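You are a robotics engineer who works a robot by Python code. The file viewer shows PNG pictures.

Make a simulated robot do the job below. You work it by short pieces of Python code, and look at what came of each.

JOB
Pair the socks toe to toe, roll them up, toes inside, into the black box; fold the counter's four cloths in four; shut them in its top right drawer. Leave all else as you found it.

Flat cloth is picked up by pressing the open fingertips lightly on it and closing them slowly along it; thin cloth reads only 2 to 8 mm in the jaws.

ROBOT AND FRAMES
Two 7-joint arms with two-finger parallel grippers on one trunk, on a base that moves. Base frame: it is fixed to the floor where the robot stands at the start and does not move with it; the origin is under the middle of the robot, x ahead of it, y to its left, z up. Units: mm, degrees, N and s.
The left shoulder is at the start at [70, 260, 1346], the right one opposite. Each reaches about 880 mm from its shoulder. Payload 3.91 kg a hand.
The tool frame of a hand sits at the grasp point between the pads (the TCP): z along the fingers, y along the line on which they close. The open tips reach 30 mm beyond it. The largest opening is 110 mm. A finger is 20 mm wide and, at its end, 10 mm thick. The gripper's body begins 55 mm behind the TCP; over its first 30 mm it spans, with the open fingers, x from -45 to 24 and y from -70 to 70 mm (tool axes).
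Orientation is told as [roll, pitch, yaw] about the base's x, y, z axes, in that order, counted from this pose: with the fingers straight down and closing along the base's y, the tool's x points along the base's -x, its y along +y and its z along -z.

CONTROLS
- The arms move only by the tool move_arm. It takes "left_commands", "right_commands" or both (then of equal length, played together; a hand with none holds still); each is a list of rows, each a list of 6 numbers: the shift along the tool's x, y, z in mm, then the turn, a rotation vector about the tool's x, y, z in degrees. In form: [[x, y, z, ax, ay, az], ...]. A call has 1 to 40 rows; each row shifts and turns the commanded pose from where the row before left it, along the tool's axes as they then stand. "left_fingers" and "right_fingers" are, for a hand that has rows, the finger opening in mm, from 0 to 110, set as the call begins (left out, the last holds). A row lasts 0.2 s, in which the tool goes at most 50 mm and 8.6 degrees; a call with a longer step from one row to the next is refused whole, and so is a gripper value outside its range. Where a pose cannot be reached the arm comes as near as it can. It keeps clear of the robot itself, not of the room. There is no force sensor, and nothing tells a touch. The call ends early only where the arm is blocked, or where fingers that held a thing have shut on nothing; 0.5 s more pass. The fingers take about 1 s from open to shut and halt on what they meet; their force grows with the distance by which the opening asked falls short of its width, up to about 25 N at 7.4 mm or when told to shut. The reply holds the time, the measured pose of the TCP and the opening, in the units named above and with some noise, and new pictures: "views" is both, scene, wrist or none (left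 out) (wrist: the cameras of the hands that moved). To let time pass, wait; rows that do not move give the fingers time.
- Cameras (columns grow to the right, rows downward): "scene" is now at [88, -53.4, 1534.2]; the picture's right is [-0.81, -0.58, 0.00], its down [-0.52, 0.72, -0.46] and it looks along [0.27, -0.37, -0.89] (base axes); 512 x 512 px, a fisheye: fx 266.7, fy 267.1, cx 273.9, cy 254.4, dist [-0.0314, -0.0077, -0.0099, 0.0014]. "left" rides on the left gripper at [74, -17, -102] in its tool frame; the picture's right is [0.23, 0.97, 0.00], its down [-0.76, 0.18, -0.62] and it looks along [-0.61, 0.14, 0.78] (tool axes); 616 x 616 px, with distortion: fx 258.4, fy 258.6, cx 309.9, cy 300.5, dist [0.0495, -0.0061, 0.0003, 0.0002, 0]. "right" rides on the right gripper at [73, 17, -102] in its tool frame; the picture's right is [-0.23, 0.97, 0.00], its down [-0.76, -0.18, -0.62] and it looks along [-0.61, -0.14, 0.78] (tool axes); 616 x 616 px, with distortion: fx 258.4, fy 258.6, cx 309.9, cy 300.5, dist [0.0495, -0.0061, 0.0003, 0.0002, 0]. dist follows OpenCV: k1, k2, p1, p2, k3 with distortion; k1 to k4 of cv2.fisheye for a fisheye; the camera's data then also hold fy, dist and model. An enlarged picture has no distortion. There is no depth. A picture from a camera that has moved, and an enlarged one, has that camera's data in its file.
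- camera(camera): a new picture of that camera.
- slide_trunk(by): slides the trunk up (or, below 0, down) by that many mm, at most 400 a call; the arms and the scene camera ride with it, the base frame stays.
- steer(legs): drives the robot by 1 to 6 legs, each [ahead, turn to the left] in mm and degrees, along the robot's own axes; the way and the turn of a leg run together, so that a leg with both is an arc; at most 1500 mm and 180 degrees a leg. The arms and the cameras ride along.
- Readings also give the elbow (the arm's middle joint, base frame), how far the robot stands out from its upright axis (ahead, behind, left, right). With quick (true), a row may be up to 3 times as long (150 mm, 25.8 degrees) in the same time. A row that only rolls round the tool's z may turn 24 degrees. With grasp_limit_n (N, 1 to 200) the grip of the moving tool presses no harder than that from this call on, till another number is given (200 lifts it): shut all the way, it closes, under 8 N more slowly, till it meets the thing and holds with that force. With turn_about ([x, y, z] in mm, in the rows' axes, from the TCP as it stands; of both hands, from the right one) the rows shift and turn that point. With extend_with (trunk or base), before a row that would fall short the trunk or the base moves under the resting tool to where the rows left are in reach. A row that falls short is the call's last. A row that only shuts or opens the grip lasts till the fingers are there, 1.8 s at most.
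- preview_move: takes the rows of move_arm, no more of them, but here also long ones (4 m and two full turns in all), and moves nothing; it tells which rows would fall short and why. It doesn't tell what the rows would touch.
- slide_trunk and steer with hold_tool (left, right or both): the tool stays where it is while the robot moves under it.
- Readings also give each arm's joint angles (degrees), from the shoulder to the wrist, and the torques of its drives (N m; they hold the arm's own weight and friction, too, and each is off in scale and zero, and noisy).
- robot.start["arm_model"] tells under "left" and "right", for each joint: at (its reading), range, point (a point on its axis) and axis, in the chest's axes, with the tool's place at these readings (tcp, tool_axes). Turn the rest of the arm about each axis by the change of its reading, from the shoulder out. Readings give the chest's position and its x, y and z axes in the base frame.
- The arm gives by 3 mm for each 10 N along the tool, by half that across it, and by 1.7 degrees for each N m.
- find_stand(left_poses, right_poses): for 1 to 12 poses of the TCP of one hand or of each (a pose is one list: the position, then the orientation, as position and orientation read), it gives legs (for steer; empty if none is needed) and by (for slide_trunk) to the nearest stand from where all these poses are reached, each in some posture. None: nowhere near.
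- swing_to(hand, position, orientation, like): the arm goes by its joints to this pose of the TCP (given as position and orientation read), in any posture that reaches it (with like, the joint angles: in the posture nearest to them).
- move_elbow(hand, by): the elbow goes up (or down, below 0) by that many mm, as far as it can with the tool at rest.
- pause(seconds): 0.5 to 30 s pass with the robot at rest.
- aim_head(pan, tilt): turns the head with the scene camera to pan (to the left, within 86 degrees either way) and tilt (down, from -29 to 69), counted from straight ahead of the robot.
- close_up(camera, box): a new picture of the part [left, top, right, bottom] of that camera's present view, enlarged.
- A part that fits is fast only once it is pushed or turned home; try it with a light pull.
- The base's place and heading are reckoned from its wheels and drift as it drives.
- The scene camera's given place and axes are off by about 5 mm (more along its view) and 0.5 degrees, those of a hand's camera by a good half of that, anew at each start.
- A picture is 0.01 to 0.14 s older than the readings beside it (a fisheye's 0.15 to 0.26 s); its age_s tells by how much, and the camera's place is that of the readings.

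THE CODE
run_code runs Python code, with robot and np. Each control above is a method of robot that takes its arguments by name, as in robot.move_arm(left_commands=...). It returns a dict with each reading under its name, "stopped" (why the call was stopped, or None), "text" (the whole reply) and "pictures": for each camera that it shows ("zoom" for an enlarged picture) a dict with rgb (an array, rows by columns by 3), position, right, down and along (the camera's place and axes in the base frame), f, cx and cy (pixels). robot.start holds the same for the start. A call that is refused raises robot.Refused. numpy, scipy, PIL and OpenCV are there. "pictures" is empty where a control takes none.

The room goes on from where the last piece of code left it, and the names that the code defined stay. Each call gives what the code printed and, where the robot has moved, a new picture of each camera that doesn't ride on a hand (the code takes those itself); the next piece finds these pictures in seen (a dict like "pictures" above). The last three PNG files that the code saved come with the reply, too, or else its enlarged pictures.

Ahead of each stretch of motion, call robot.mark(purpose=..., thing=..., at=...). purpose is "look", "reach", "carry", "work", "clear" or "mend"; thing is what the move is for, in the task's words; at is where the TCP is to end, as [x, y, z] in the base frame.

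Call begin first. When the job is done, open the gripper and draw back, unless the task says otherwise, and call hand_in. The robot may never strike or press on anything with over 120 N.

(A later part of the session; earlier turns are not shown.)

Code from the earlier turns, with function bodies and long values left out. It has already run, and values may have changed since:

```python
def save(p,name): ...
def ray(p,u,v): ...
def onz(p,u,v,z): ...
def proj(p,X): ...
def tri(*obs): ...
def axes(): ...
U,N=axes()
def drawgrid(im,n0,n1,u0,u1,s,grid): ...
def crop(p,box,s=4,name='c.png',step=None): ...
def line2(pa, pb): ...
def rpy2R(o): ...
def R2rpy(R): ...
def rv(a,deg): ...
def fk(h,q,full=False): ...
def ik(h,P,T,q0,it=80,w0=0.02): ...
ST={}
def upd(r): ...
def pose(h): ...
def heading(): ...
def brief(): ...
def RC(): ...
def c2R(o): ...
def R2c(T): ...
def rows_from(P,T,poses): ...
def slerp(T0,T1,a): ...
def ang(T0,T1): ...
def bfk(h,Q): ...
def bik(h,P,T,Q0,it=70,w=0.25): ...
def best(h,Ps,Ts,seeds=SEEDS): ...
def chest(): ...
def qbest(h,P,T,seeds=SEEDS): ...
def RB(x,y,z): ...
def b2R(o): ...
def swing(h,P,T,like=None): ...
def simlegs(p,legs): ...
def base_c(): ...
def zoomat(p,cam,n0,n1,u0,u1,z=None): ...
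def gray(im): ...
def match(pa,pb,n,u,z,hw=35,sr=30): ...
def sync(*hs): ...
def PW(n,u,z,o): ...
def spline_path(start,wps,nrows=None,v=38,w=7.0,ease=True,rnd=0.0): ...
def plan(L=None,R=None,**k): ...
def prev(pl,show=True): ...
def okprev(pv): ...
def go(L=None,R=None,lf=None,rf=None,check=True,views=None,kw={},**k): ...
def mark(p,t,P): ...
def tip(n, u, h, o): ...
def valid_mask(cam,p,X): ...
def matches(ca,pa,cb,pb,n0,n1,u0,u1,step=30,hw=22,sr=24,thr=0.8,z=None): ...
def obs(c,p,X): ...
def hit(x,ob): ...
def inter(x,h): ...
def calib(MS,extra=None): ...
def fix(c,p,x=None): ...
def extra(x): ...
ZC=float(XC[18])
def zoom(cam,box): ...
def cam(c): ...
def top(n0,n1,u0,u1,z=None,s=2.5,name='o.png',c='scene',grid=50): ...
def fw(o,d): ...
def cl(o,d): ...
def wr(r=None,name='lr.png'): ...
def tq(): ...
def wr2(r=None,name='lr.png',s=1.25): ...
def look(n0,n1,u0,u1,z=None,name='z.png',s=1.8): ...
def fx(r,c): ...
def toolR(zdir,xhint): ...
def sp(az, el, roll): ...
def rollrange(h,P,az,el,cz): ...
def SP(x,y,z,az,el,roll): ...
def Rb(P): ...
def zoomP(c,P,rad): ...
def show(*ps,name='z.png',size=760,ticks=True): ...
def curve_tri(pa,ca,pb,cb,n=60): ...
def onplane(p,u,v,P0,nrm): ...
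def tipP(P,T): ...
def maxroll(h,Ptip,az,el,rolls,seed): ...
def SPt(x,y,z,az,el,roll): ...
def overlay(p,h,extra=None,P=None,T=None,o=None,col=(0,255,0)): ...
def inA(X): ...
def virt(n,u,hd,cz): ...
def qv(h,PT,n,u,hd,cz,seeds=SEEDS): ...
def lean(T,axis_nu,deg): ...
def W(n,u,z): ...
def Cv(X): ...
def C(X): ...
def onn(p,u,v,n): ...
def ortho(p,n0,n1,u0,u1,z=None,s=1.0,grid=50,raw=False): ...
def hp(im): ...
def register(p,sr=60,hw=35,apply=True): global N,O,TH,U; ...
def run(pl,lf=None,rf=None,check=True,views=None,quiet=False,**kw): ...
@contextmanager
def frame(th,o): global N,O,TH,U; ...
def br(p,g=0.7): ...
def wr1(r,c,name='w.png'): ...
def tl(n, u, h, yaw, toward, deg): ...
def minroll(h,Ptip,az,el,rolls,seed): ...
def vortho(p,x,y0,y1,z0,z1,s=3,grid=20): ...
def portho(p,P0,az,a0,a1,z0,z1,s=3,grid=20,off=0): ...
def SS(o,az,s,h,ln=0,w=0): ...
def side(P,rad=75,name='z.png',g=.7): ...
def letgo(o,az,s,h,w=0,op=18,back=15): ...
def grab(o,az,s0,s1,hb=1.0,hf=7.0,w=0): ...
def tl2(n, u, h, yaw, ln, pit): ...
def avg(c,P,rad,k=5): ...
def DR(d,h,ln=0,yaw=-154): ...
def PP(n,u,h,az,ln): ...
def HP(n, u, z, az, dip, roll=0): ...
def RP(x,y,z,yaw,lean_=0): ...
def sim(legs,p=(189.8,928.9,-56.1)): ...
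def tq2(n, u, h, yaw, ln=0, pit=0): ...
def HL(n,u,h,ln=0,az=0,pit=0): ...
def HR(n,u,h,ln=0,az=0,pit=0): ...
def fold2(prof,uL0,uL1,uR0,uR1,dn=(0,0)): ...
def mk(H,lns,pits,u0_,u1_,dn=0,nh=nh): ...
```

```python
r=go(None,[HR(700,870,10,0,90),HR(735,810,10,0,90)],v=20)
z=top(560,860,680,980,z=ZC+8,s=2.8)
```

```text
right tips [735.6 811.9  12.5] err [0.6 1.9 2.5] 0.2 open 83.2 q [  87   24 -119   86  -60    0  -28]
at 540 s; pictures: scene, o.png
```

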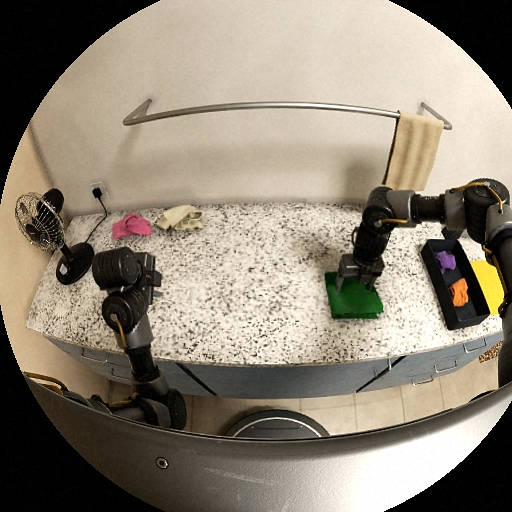

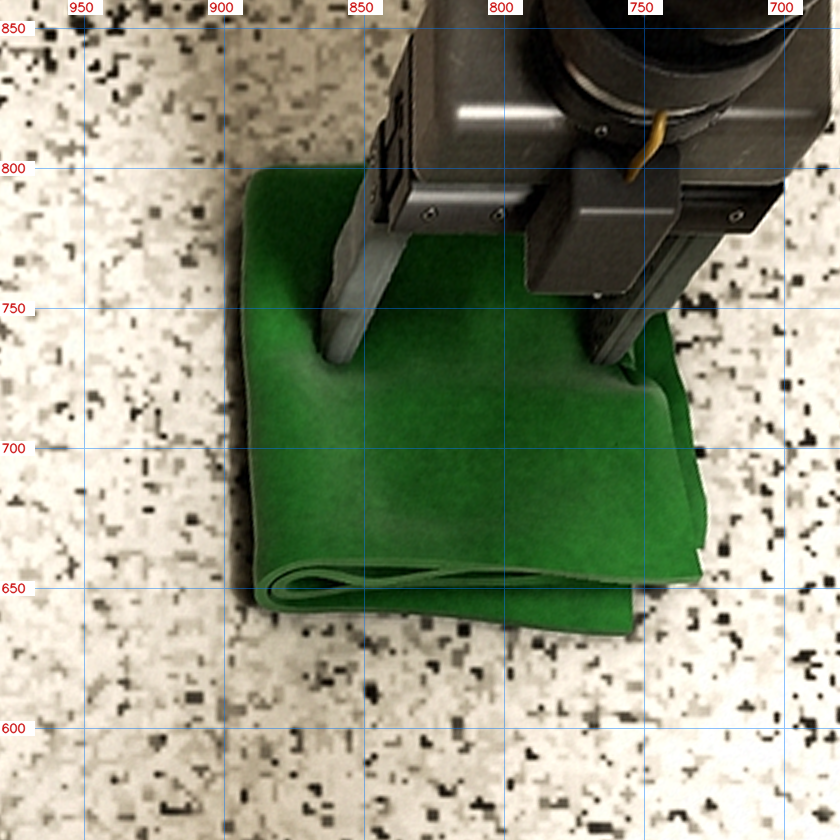

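```python
mark('carry','green cloth',HR(815,628,10,0,90,-8))
r=go(None,[HR(775,720,10,0,90,-4),HR(815,628,10,0,90,-8)],v=32)
mark('clear','green cloth',HR(720,760,140,0,45,0))
r=go(None,[HR(812,630,45,0,90,-8),HR(770,690,110,5,65,-4),HR(720,770,150,15,30,0)],rf=50,v=35,w=8)
z=top(920,1160,1270,1750,z=ZC+20,s=3)
a=zoomP('scene',W(1060,1400,ZC+25),130); b=zoomP('scene',W(1040,1610,ZC+25),130); show(br(a,.9),br(b,.8),size=800); brief()
```

```text
right tips [815.6 629.4  13.5] err [0.8 1.6 2.2] 0.4 open 83.6 q [  88   36 -125   67  -49    7  -54]
  right tips [720.6 770.3 150. ] err [ 0.7  0.4 -0. ] 0.3 open 50.0 q [  97   45 -106  113  -66   -9   36]
t 544.8 stop None base [ 194.2 1039.7] -0.1 chest z 1302.2 out [570.0, 280.0, 400.0, 580.0]
left nuz [ 668.6 1339.6  980.6] rpy [ 25.3   0.  -89.8] open 33.6 q [  10.9   -2.3    9.7  129.3    0.  -114.7  -99.4] elb [ 368.6 1291.3  937. ]
right nuz [ 713.9  766.5 1019.7] rpy [-14.8   0.  119.8] open 50.0 q [  96.9   45.2 -106.   113.   -65.9   -8.7   36.1] elb [ 547.3  531.  1328. ]
at 545 s; pictures: scene, o.png, z.png
```

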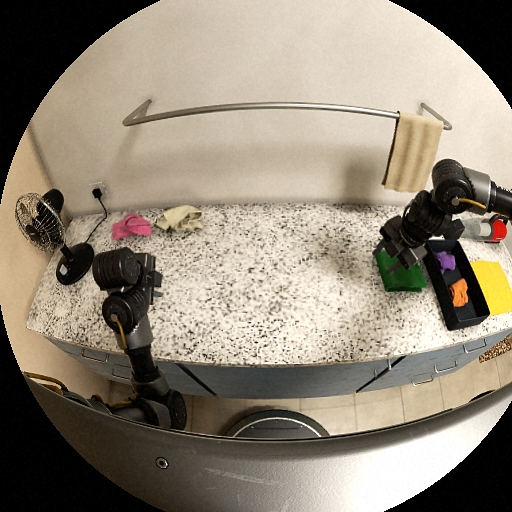

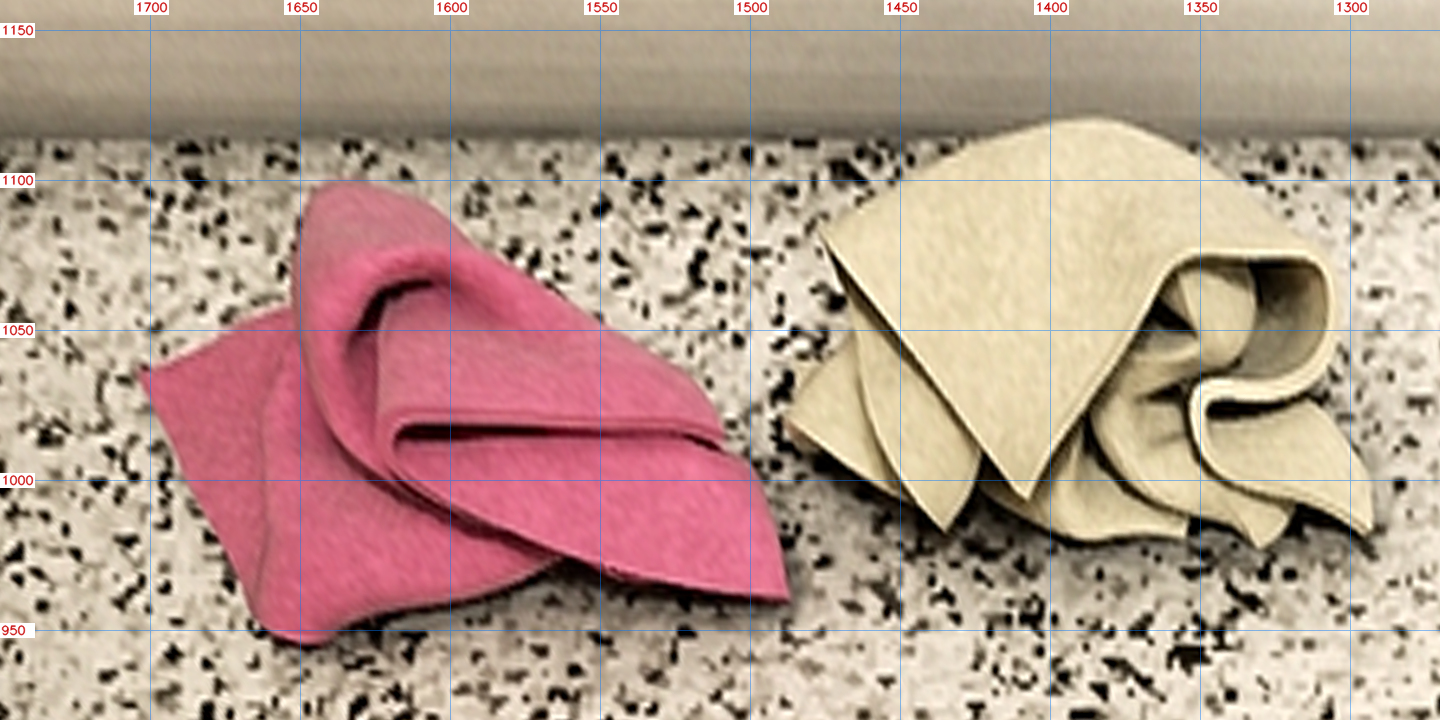

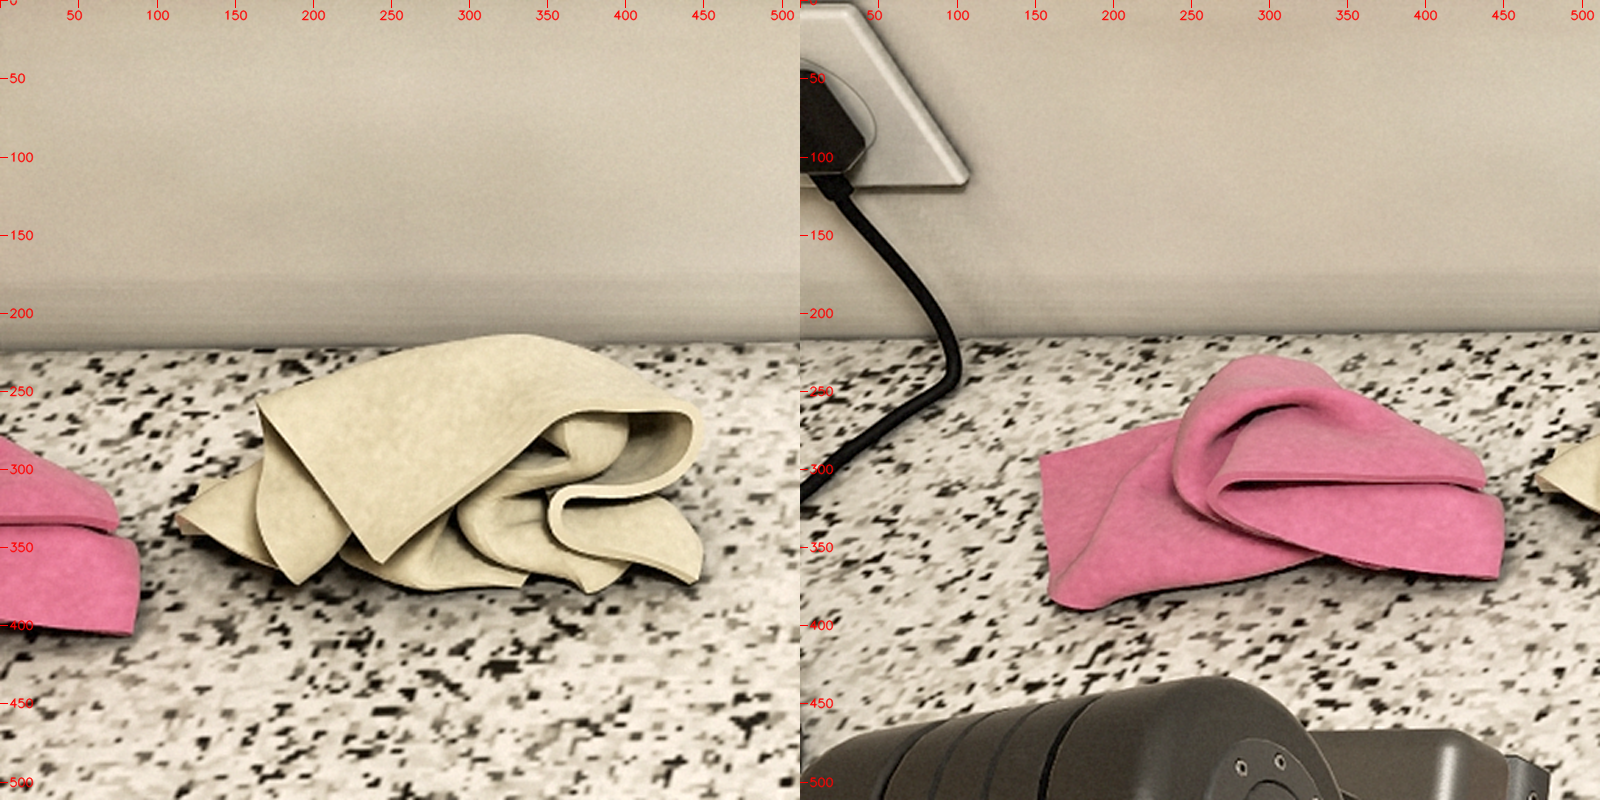

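```python
for yw,l0 in [(0,38),(-20,38),(0,45)]:
    wp=[tq2(850,1370,110,(yw-90)/2,32,0),tq2(1025,1398,85,yw,l0,0),tq2(1035,1398,20,yw,l0,0),tq2(880,1250,20,yw,30,0),tq2(710,1075,20,yw,20,0)]
    pl=plan(wp,None,v=45,w=8); print(yw,l0,len(pl['left']),prev(pl,False)['text'][:200])
```

```text
0 38 27 every row is in reach
-20 38 24 left hand would fall short: row 22 (row 22: the arm would meet the robot's body; short by 6.0 mm and 0.0 degrees; another posture of the arm reaches the last pose; with extend_with the robot looks for
0 45 27 every row is in reach
at 545 s; pictures: scene
```

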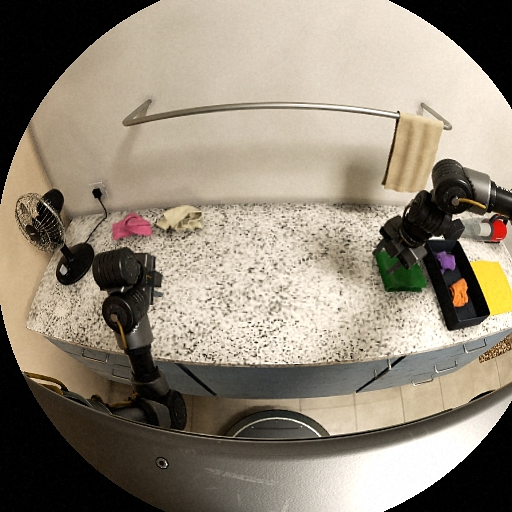

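```python
mark('reach','cream cloth',tq2(1035,1398,20,0,38,0))
r=go([tq2(850,1370,110,-45,32,0),tq2(1015,1398,85,0,38,0)],None,lf=40,v=45,w=8)
a=zoomP('left',W(1030,1390,ZC+25),130); b=zoomP('scene',W(1040,1400,ZC+25),130); show(br(a,.8),br(b,.9),size=800)
```

```text
left tips [1015.6 1397.6   90.3] err [ 0.5 -0.5 -0.9] 0.3 open 40.4 q [ 54  -2  26  48  18 -60 -40]
at 548 s; pictures: scene, z.png
```

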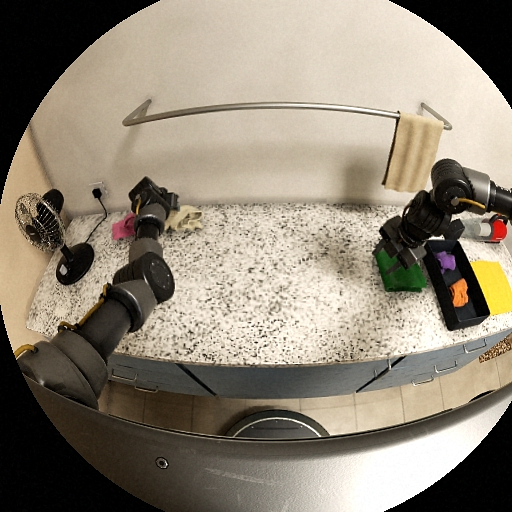

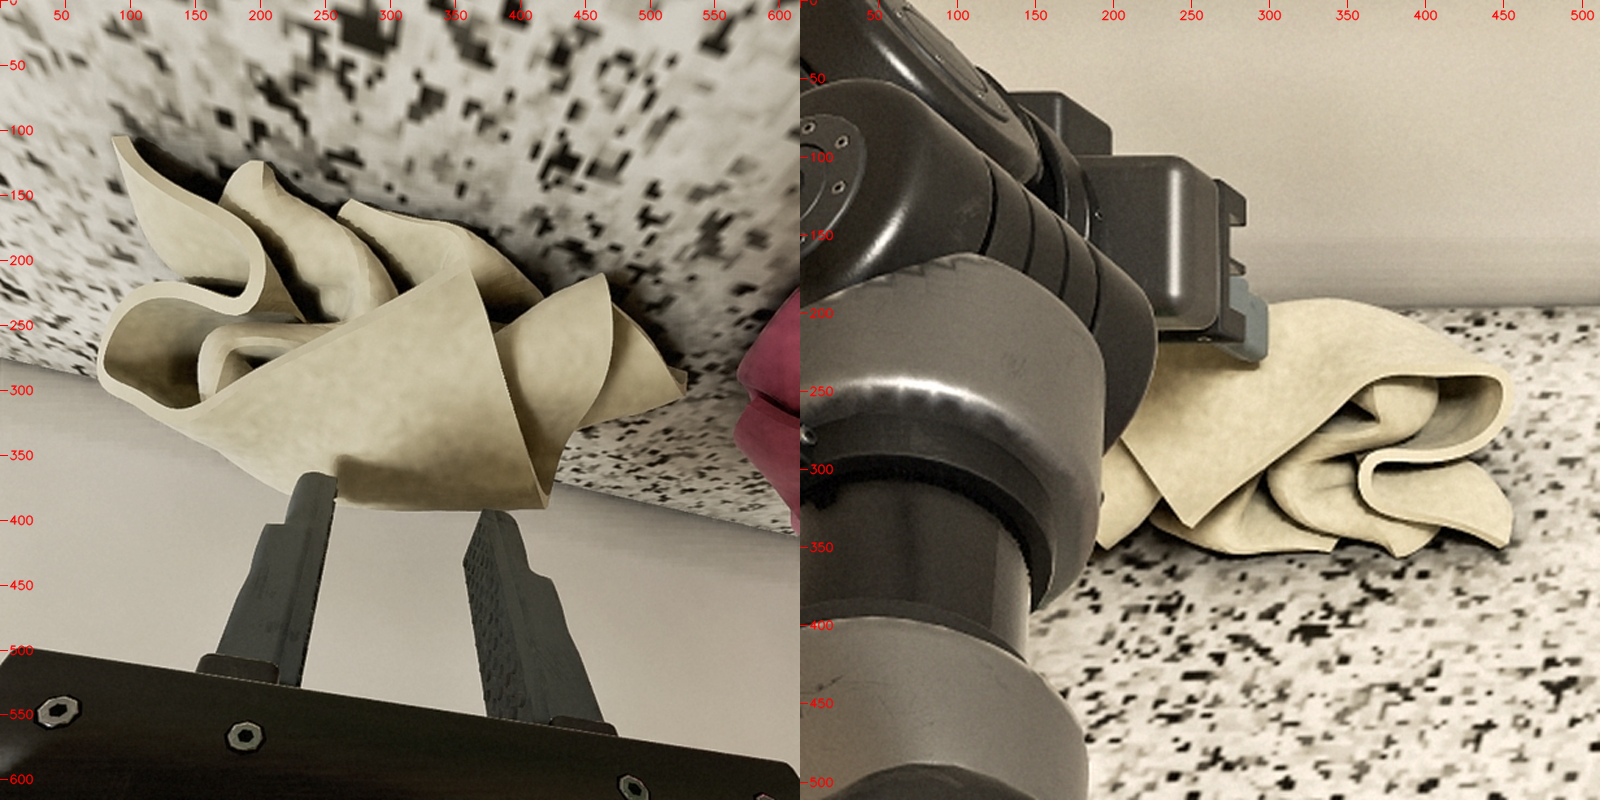

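```python
for nm,pa,pb in [('A',(358,197),(249,337)),('B',(92,106),(454,349)),('fold AD',(420,388),(200,265)),('loop',(78,280),(457,260)),('c3',(262,157),(338,352)),('D?',(464,212),(195,351))]:
    X=tri((a,*pa),(b,*pb)); print(nm,C(X[0])-[0,0,ZC],X[1])
```

```text
A [ 969.7 1395.8   41.8] [1.1, 1.1]
B [1002.7 1299.4   -0.9] [0.4, 0.4]
fold AD [ 969.5 1412.4   95.8] [7.8, 7.8]
loop [1034.2 1294.4   45.6] [4.8, 4.8]
c3 [ 997.  1363.2    4.8] [0.5, 0.5]
D? [ 991.5 1441.6   11. ] [0.7, 0.7]
at 548 s; pictures: none, as the robot has not moved
```

```python
r=go([tq2(1026,1388,55,0,38,0),tq2(1028,1386,26,0,38,0)],None,v=14)
a=zoomP('left',W(1030,1390,ZC+25),110); b=zoomP('scene',W(1040,1400,ZC+25),130); show(br(a,.8),br(b,.9),size=700)
```

```text
left tips [1028.9 1385.1   36.6] err [ 0.7 -1.   4.3] 0.5 open 40.0 q [ 58   0  28  28  13 -44 -36]
at 550 s; pictures: scene, z.png
```

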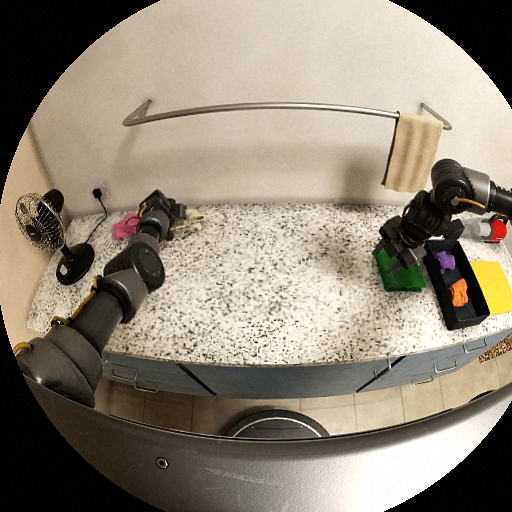

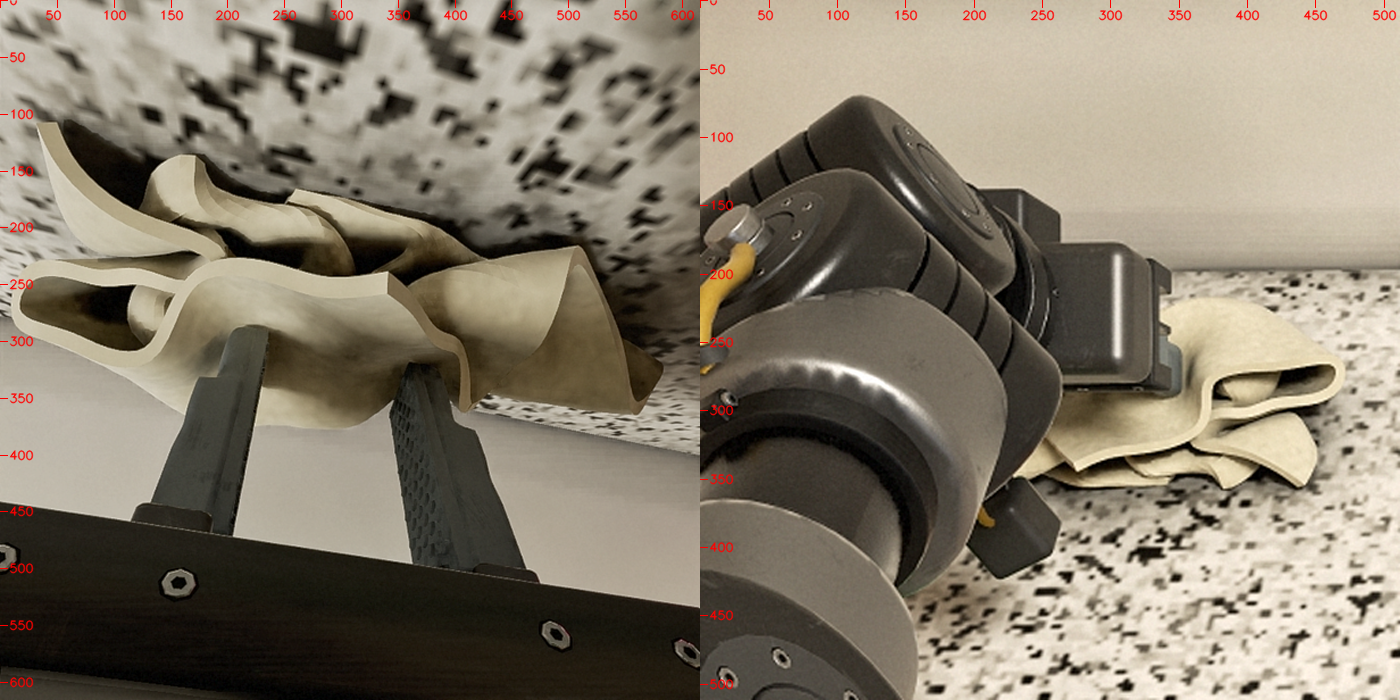

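```python
mark('carry','cream cloth',tq2(735,1075,28,0,25,0))
r=go([tq2(1010,1372,28,0,38,0),tq2(880,1240,28,0,32,0),tq2(735,1075,28,0,25,0)],None,v=32)
wp=[tq2(722,1085,65,-5,26,0),tq2(690,1170,115,-45,30,0),HL(670,1210,115,30)]
pl=plan(wp,None,v=30,w=8); pv=prev(pl,False); print(pv['text'][:200])
z=top(580,900,900,1250,z=ZC+15,s=2.6)
```

```text
left tips [ 736.  1075.    31.3] err [ 1.  -0.  -0.9] 0.3 open 39.6 q [  35    4  -68   94   66 -102    2]
left hand would fall short: row 5, 6, 7, 8, 9, 10, 11, 12, 13, 14 (row 5: the arm would meet the robot's body; short by 6.0 mm and 2.0 degrees; another posture of the arm reaches the last pose; with e
at 553 s; pictures: scene, o.png
```

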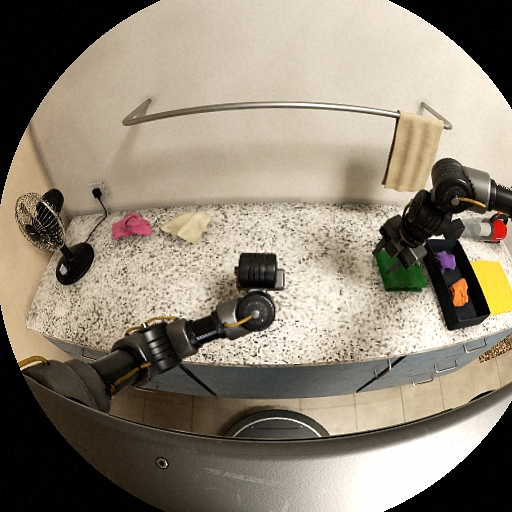

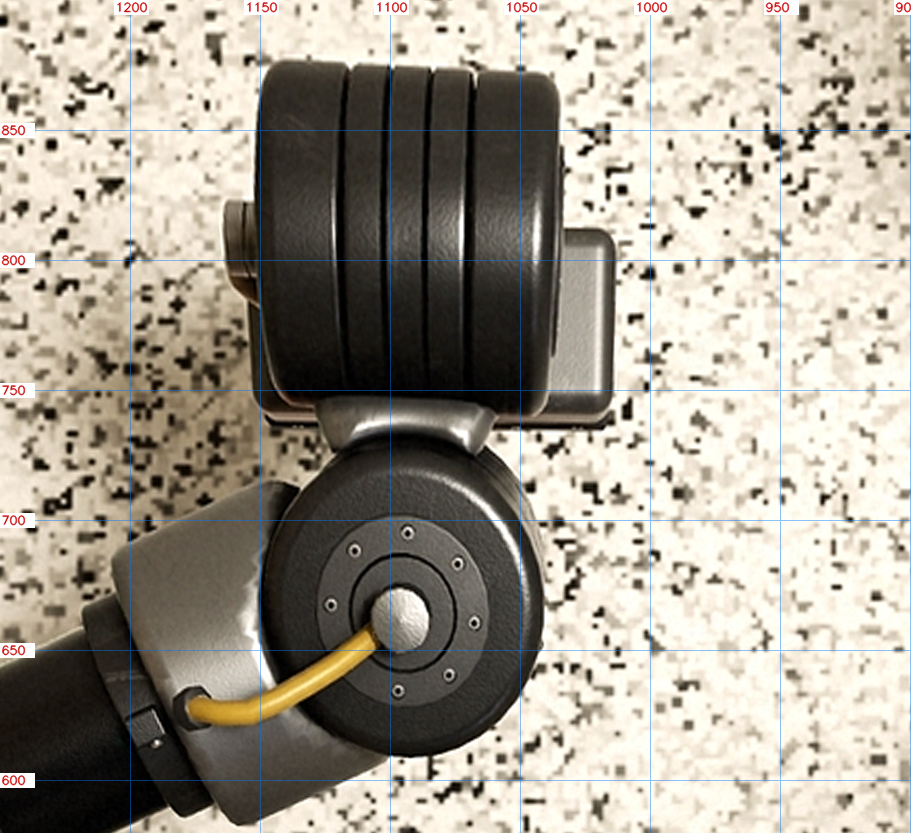

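```python
z=top(860,1160,1220,1560,z=ZC+15,s=3)
b=zoomP('scene',W(1010,1380,ZC+20),140); show(br(b,.9),size=900)
```

```text
at 553 s; pictures: o.png, z.png
```

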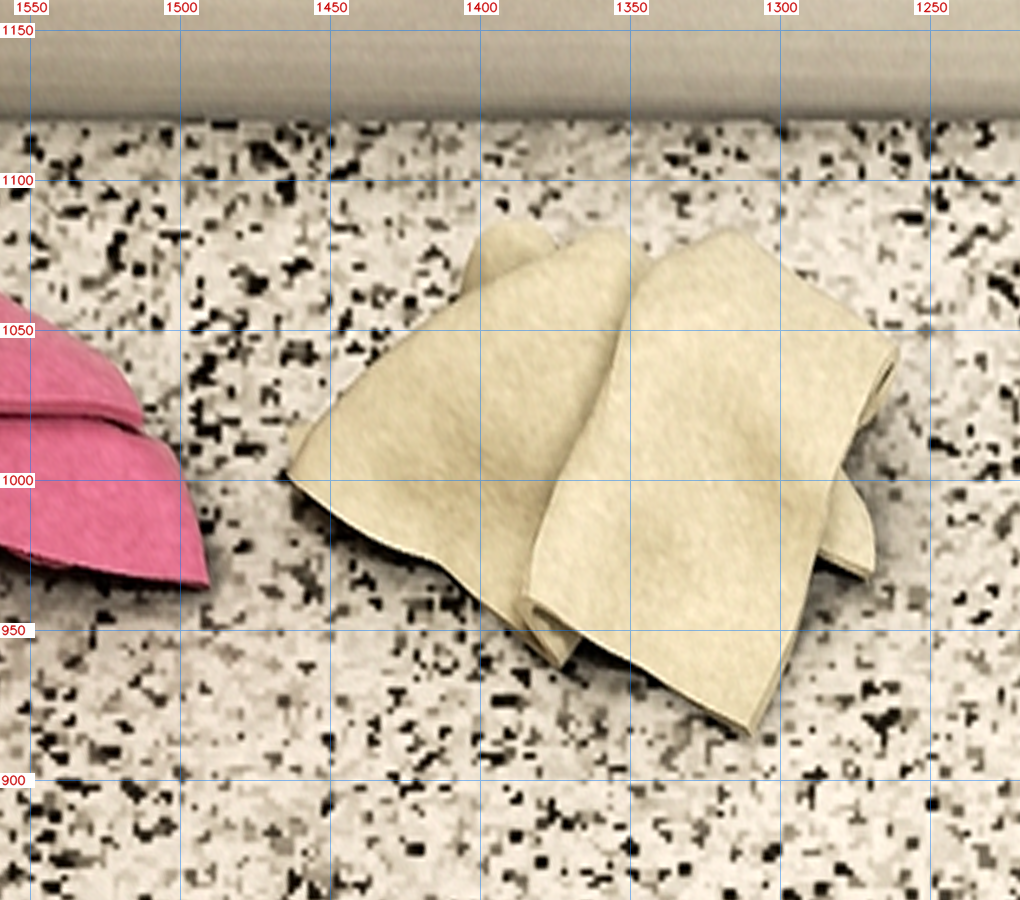

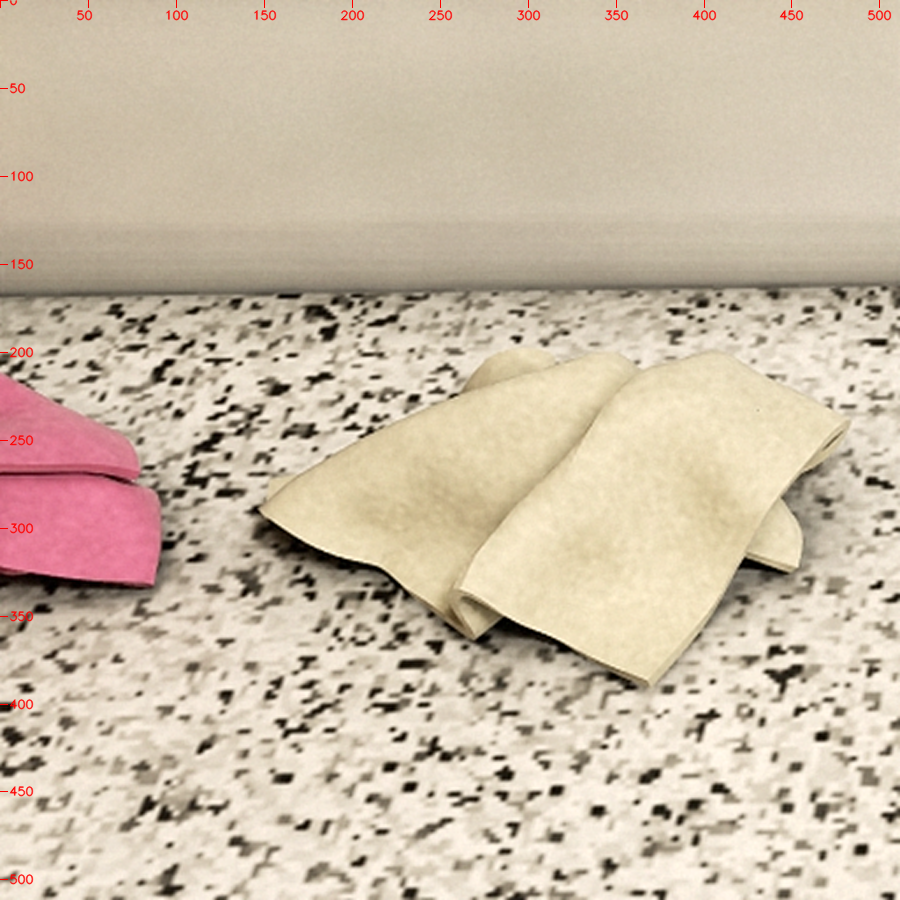

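```python
def PE(n,u,h,yaw,tilt,ln=0):
    # closing line at azimuth yaw+90; fingers tilted toward azimuth yaw by tilt (about the closing line), and by ln toward yaw+90
    a=np.radians(yaw); T=lean(lean(c2R([0,0,yaw]),(np.sin(a+np.pi/2),-np.cos(a+np.pi/2)),ln),(np.sin(a),-np.cos(a)),tilt); P,T=tipP(W(n,u,ZC+h),T); return (P+np.array([0,0,10*abs(T[2,0])]),T)
wp=[tq2(790,1170,70,-8,27,0),PE(925,1313,60,-20,28)]
mark('mend','cream cloth',PE(938,1315,2,-20,28))
r=go(wp,None,lf=48,v=40)
a=zoomP('left',W(950,1320,ZC+10),100); b=zoomP('scene',W(950,1320,ZC+10),100); show(br(a,.8),br(b,.9),size=800)
```

```text
left tips [ 926.1 1312.6   62.8] err [ 1.  -0.3 -1.9] 0.2 open 47.6 q [ 43  -8  17  68  28 -83 -59]
at 556 s; pictures: scene, z.png
```

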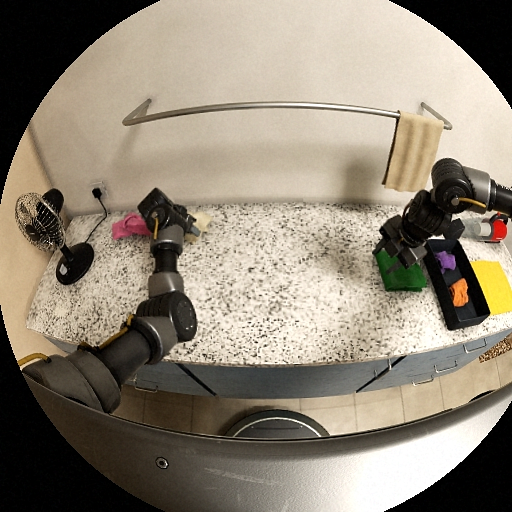

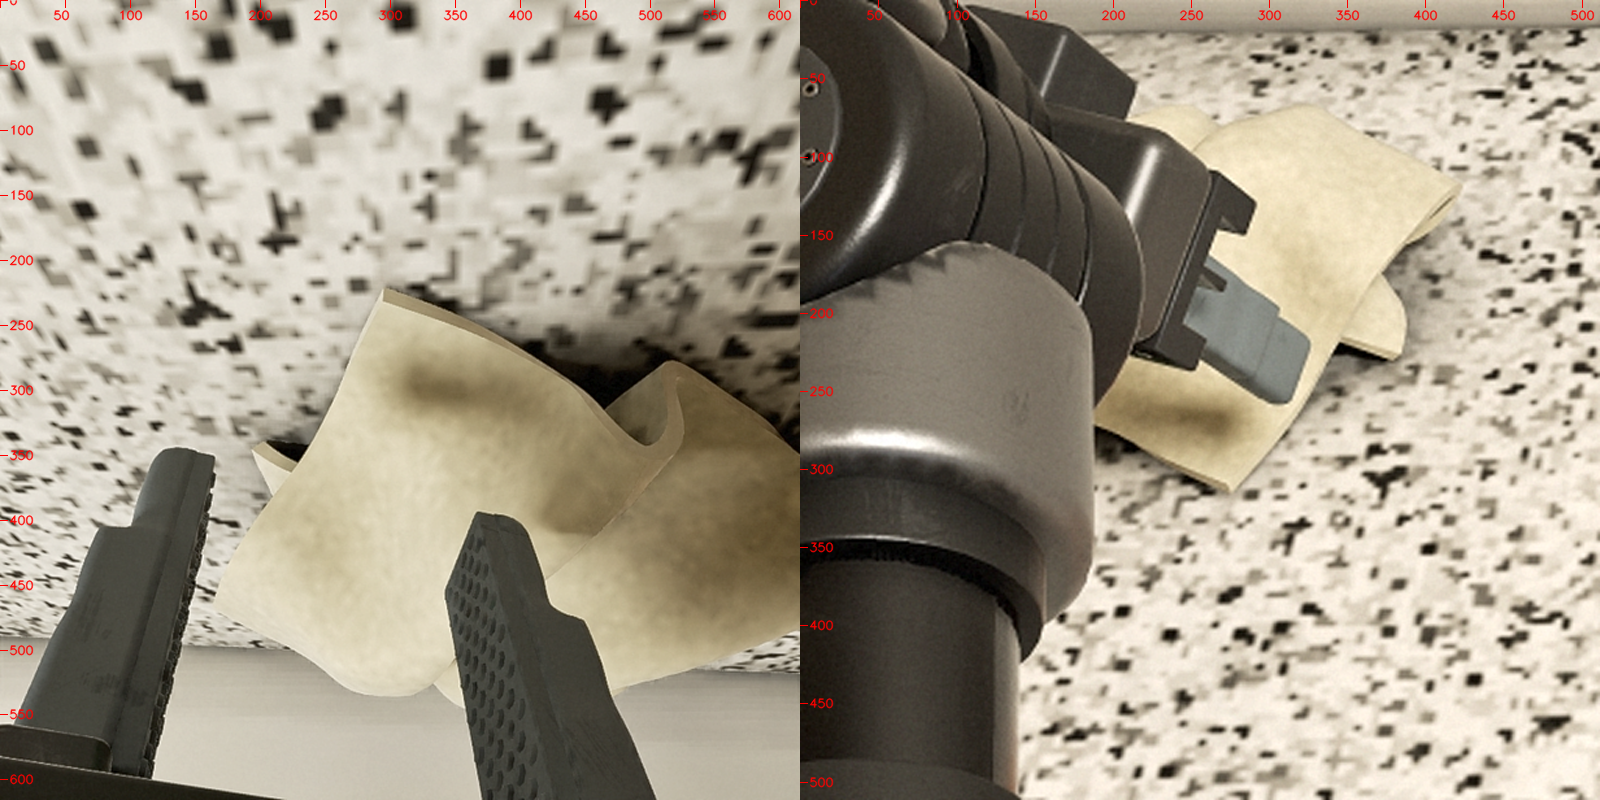

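```python
A_=tri((a,294,233),(b,274,311)); print('A',C(A_[0])-[0,0,ZC],A_[1])
for px,h in [((294,233),5),((240,340),12),((400,275),10),((470,322),18),((196,345),5)]: print(px,C(onz(a,*px,ZC+h)))
```

```text
A [ 928.6 1315.8    2.2] [0.2, 0.2]
(294, 233) [ 926.2 1316.3  845.7]
(240, 340) [ 966.2 1294.6  852.7]
(400, 275) [ 938.4 1346.5  850.7]
(470, 322) [ 949.7 1367.5  858.7]
(196, 345) [ 978.5 1274.9  845.7]
at 556 s; pictures: none, as the robot has not moved
```

```python
def along(p,az,d): return (p[0]+d*np.cos(np.radians(az)),p[1]+d*np.sin(np.radians(az)))
e=along((927,1316),-29,21); yw=-28
r=go([PE(*along(e,62,15),24,yw,26,1),PE(*along(e,62,15),1.5,yw,26,2.5)],None,lf=46,v=14)
r=go([PE(*along(e,62,26),1.5,yw,26,3),PE(*along(e,62,34),2,yw,26,3)],None,lf=0,nrows=6,ease=False,kw=dict(grasp_limit_n=20))
a=zoomP('left',W(955,1330,ZC+10),75); b=zoomP('scene',W(955,1330,ZC+10),100); show(br(a,.8),br(b,.9),size=700)
```

```text
left tips [ 953.7 1318.6    5.9] err [ 1.2 -0.6  0. ] 0.3 open 44.8 q [ 48  -6  25  48  17 -70 -62]
  left tips [ 962.6 1334.5    6.4] err [ 1.2 -1.4 -0. ] 0.3 open 10.4 q [ 50  -4  26  43  16 -68 -61]
at 559 s; pictures: scene, z.png
```

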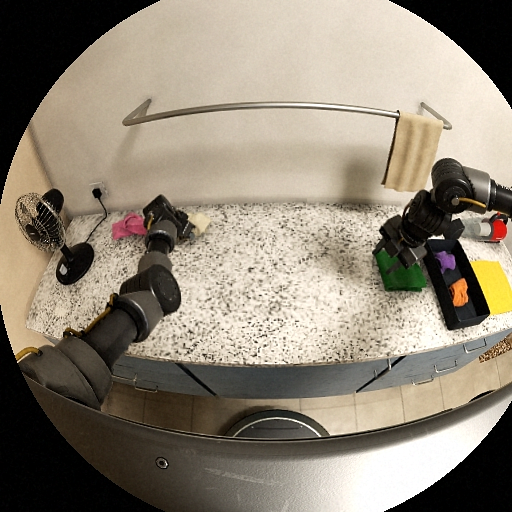

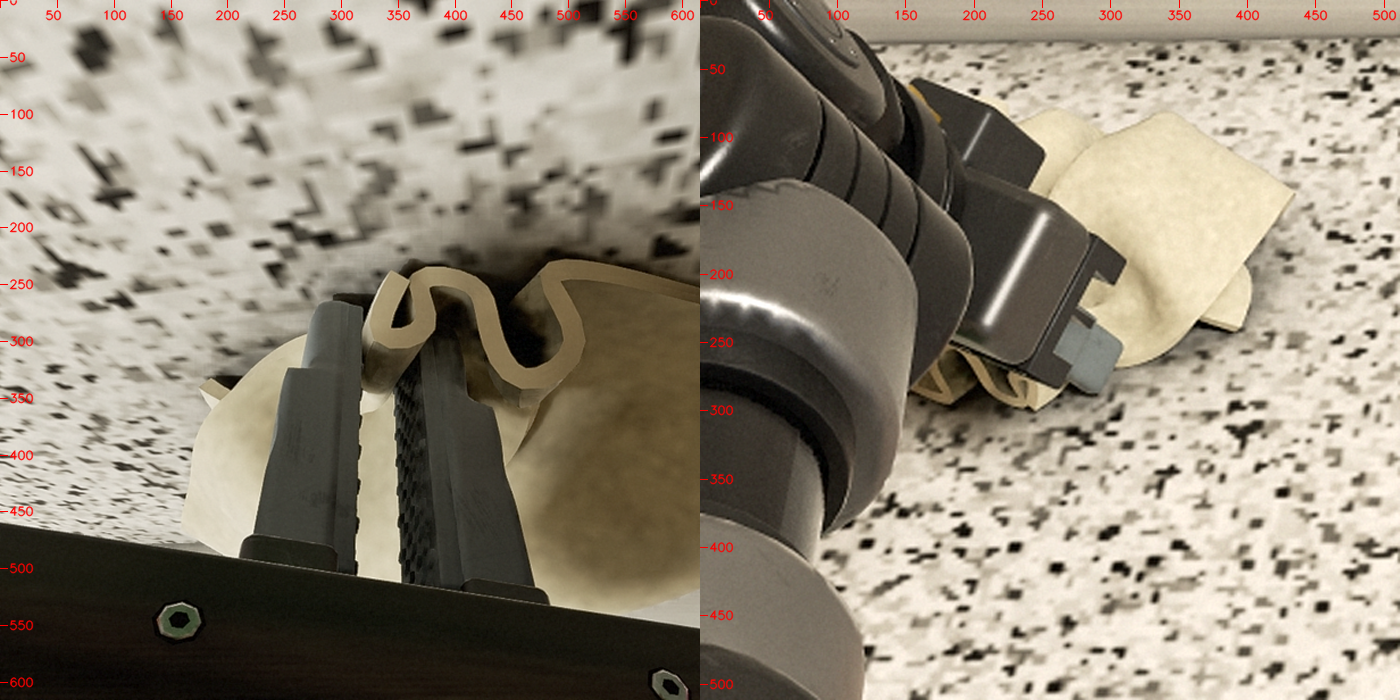

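```python
ok=None
for wp in ([PE(925,1315,90,-35,28),tq2(850,1250,230,-62,42,8),HL(800,1130,375,55,0,10)],[PE(925,1315,90,-35,30),tq2(850,1250,230,-62,48,8),HL(800,1130,375,65,0,10)]):
    pl=plan(wp,None,v=36,w=8); pv=prev(pl,False); print(len(pl['left']),pv['text'][:200])
    if okprev(pv): ok=pl; break
if ok:
    mark('carry','cream cloth',wp[-1]); r=run(ok,lf=0)
    X=W(800,1130,ZC+170); show(br(zoomP('scene',X,230),.9),br(zoomP('left',X,200),.8),size=800); print(C(ST['left_elbow']))
```

```text
15 every row is in reach
  left tips [ 800.8 1129.4  375.5] err [ 0.9 -0.6 -1.2] 0.2 open 10.4 q [  47   -1  -28  123    1 -114  -55]
[ 562.9 1278.8 1063. ]
at 565 s; pictures: scene, z.png
```

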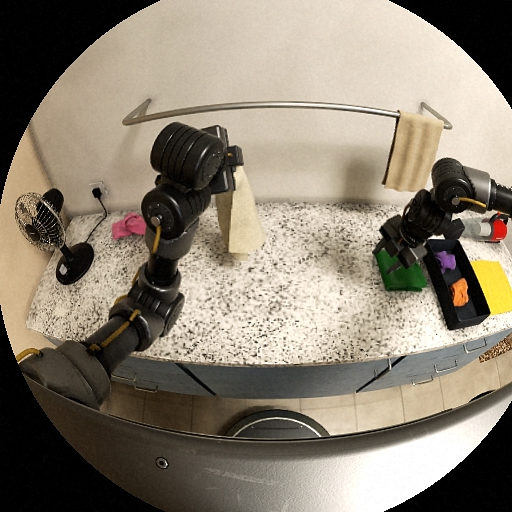

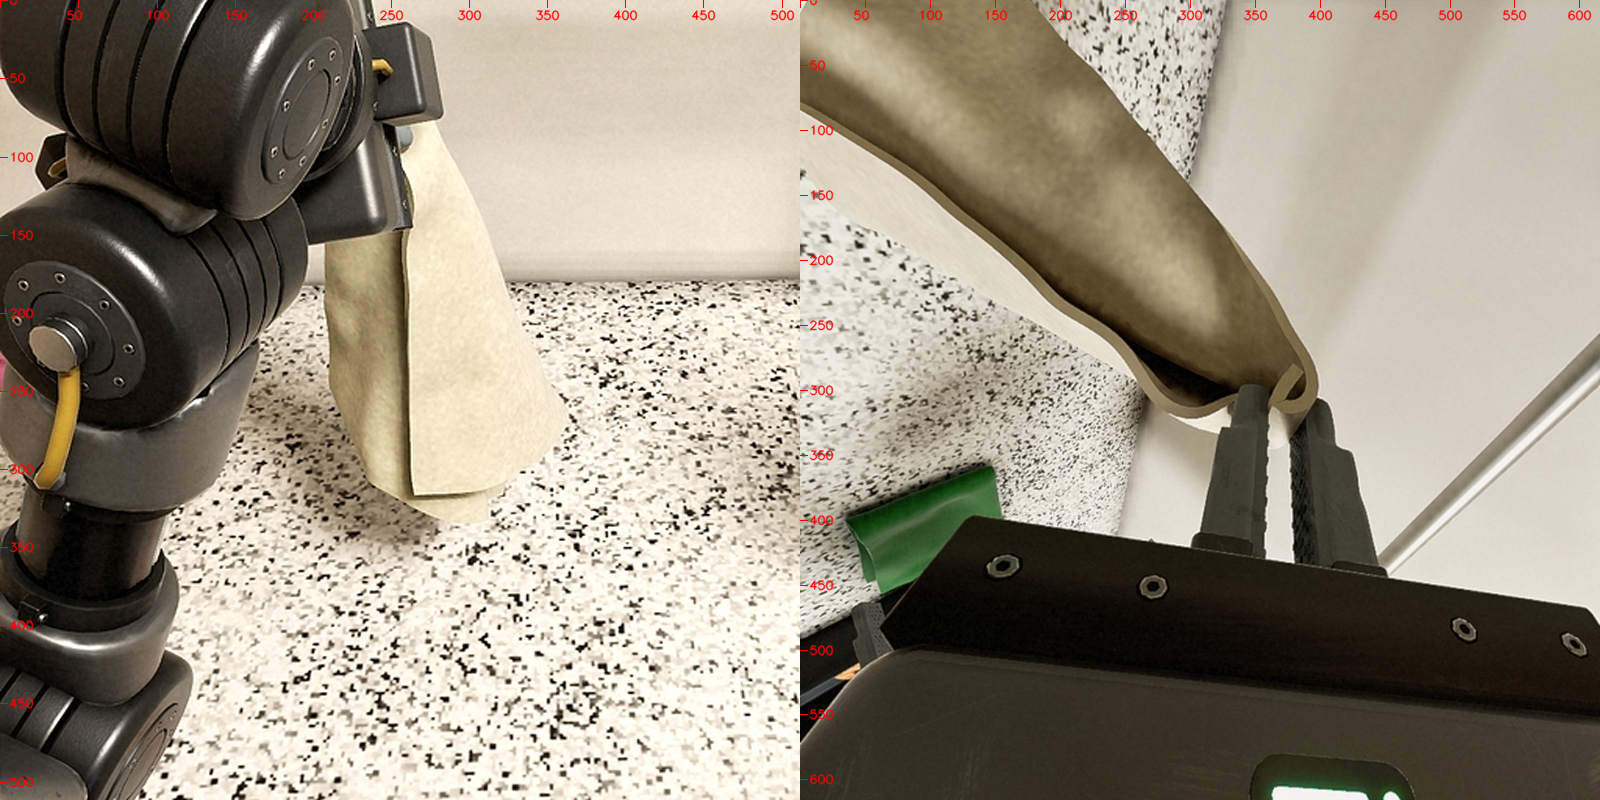

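```python
X=W(780,1125,ZC+120)
b=zoomP('scene',X,170); c=zoomP('right',X,170); a=cam('left'); show(br(b,1.1),br(c,1.0),br(a,.9),size=660)
```

```text
at 570 s; pictures: z.png
```

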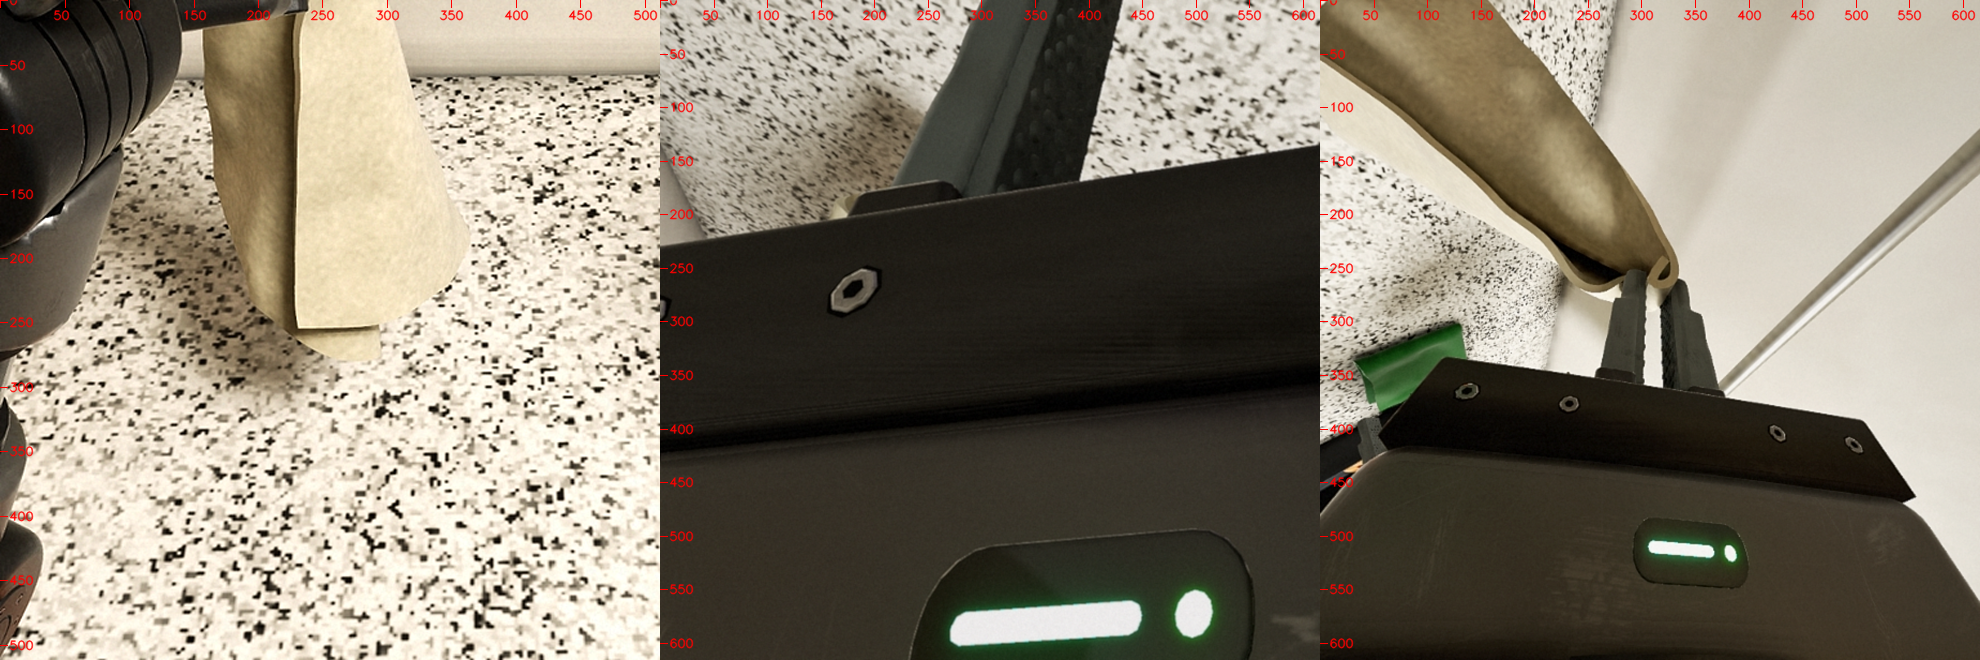

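```python
def FP(n,u,h,az,dip,roll,hand):
    # tips at (n,u,h); fingers point to azimuth az, dipped by dip; roll=0: camera on top, jaws level; roll>0 turns clockwise seen from behind
    a=np.radians(az); d=np.radians(dip); zb=N*np.cos(a)*np.cos(d)+U*np.sin(a)*np.cos(d)-np.array([0,0,np.sin(d)])
    xb=np.array([0,0,1.])-zb*zb[2]; xb/=np.linalg.norm(xb); T=rv(zb,roll)@np.c_[xb,np.cross(zb,xb),zb]; return tipP(W(n,u,ZC+h),T)
P,T=pose('left'); print(Cv(T[:,0]),Cv(T[:,2]), Cv(FP(800,1130,375,-10,35,-90,'left')[1][:,0]))
for Lp in (FP(845,1040,385,-15,42,-180,'l'),FP(845,1040,385,-15,36,-175,'l'),FP(845,1040,385,-25,40,-180,'l')):
  for Rp in (FP(690,950,150,12,30,0,'r'),):
    pl=plan([Lp],[Rp],v=35,w=7); print(len(pl['left']),prev(pl,False)['text'][:300])
```

```text
[ 0.   1.  -0.2] [ 0.8 -0.1 -0.6] [0.2 1.  0. ]
15 left hand would fall short: row 3, 4, 5, 6, 7, 8, 9, 10, 11, 12, 13, 14, 15 (row 3: the arm would meet the robot's body; short by 5.0 mm and 4.0 degrees; another posture of the arm reaches the last pose; with extend_with the robot looks for a place from which the rows are in reach)
right hand would 
15 left hand would fall short: row 4, 5, 6, 7, 8, 9, 10, 11, 12, 13, 14, 15 (row 4: the arm would meet the robot's body; short by 6.0 mm and 4.0 degrees; another posture of the arm reaches the last pose; with extend_with the robot looks for a place from which the rows are in reach)
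right hand would fal
15 left hand would fall short: row 4, 5, 6, 7, 8, 9, 10, 11, 12, 13, 14, 15 (row 4: the arm would meet the robot's body; short by 6.0 mm and 4.0 degrees; another posture of the arm reaches the last pose; with extend_with the robot looks for a place from which the rows are in reach)
right hand would fal
at 570 s; pictures: scene
```

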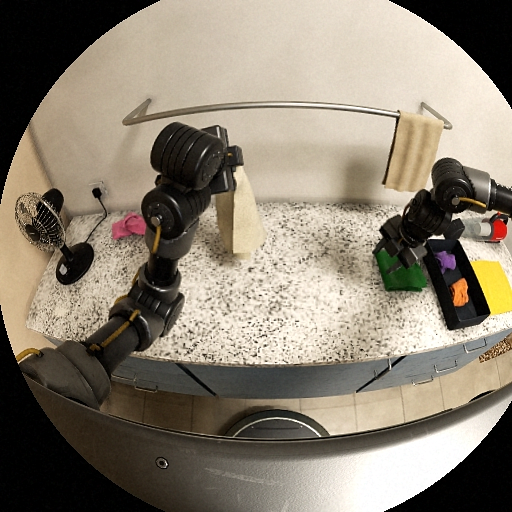

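```python
n0,u0=base_c()[:2]
Ls=[FP(845,1040,385,-15,d,-180,'l') for d in (42,30,15)]+[HL(760,1180,310,45),HL(600,1180,130,20),HL(730,1180,12,-25)]
Rs=[FP(690,950,150,12,30,0,'r'),FP(790,1010,130,12,25,0,'r'),HR(760,920,310,45),HR(600,920,130,20),HR(730,920,12,-25)]
for cz in (1300,1360,1425):
    Q,m=qv('left',Ls,n0,u0,0,cz); print(cz,'L',np.round(m)); print(np.round(Q[:3]).astype(int))
    Q,m=qv('right',Rs,n0,u0,0,cz); print(cz,'R',np.round(m)); print(np.round(Q[:3]).astype(int))
for d in (25,15,5):
    pl=plan([FP(830,1110,380,-12,d+5,-110,'l'),FP(860,1040,385,-15,d,-180,'l')],None,v=35,w=7); print(d,prev(pl,False)['text'][:200])
```

```text
1300 L [ 6. 16. 30.  9.  5.  9.]
[[108   9 -87  96 -78 -27 160]
 [ 53  -3 -41 109  23 -99  11]
 [ 56   9 -46 114 -26 -83  68]]
1300 R [11. 24.  9.  7. 10.]
[[  47   29  -74  133  -48  -92  -63]
 [  85   12 -123  110  -24  -79  -37]
 [ 122   12 -114  126  -75  -26  113]]
1360 L [11. 22. 32.  8.  8.  1.]
[[  50   -6  -39  103   26 -104    4]
 [  46   -1  -41  110   13  -92   19]
 [  59   15  -74  112   32  -77   37]]
1360 R [20. 31.  1.  8.  3.]
[[  65   22 -105  124  -62  -93  -21]
 [  57   17 -114   99   53  -68 -126]
 [  37   10  -39  126    7 -114  -56]]
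1425 L [18. 27. 36. 12. 11. 14.]
[[ 42  -5 -39 103  20 -96   8]
 [ 44   4 -39 107 -34 -83  65]
 [ 59  17 -86 108  43 -70  37]]
1425 R [16. 34. 12. 11. 14.]
[[  72    8 -130  113  -68  -92   12]
 [  47   16 -108   88   50  -57 -126]
 [  31   13  -41  123    2 -103  -49]]
25 every row is in reach
15 every row is in reach
5 every row is in reach
at 570 s; pictures: scene
```

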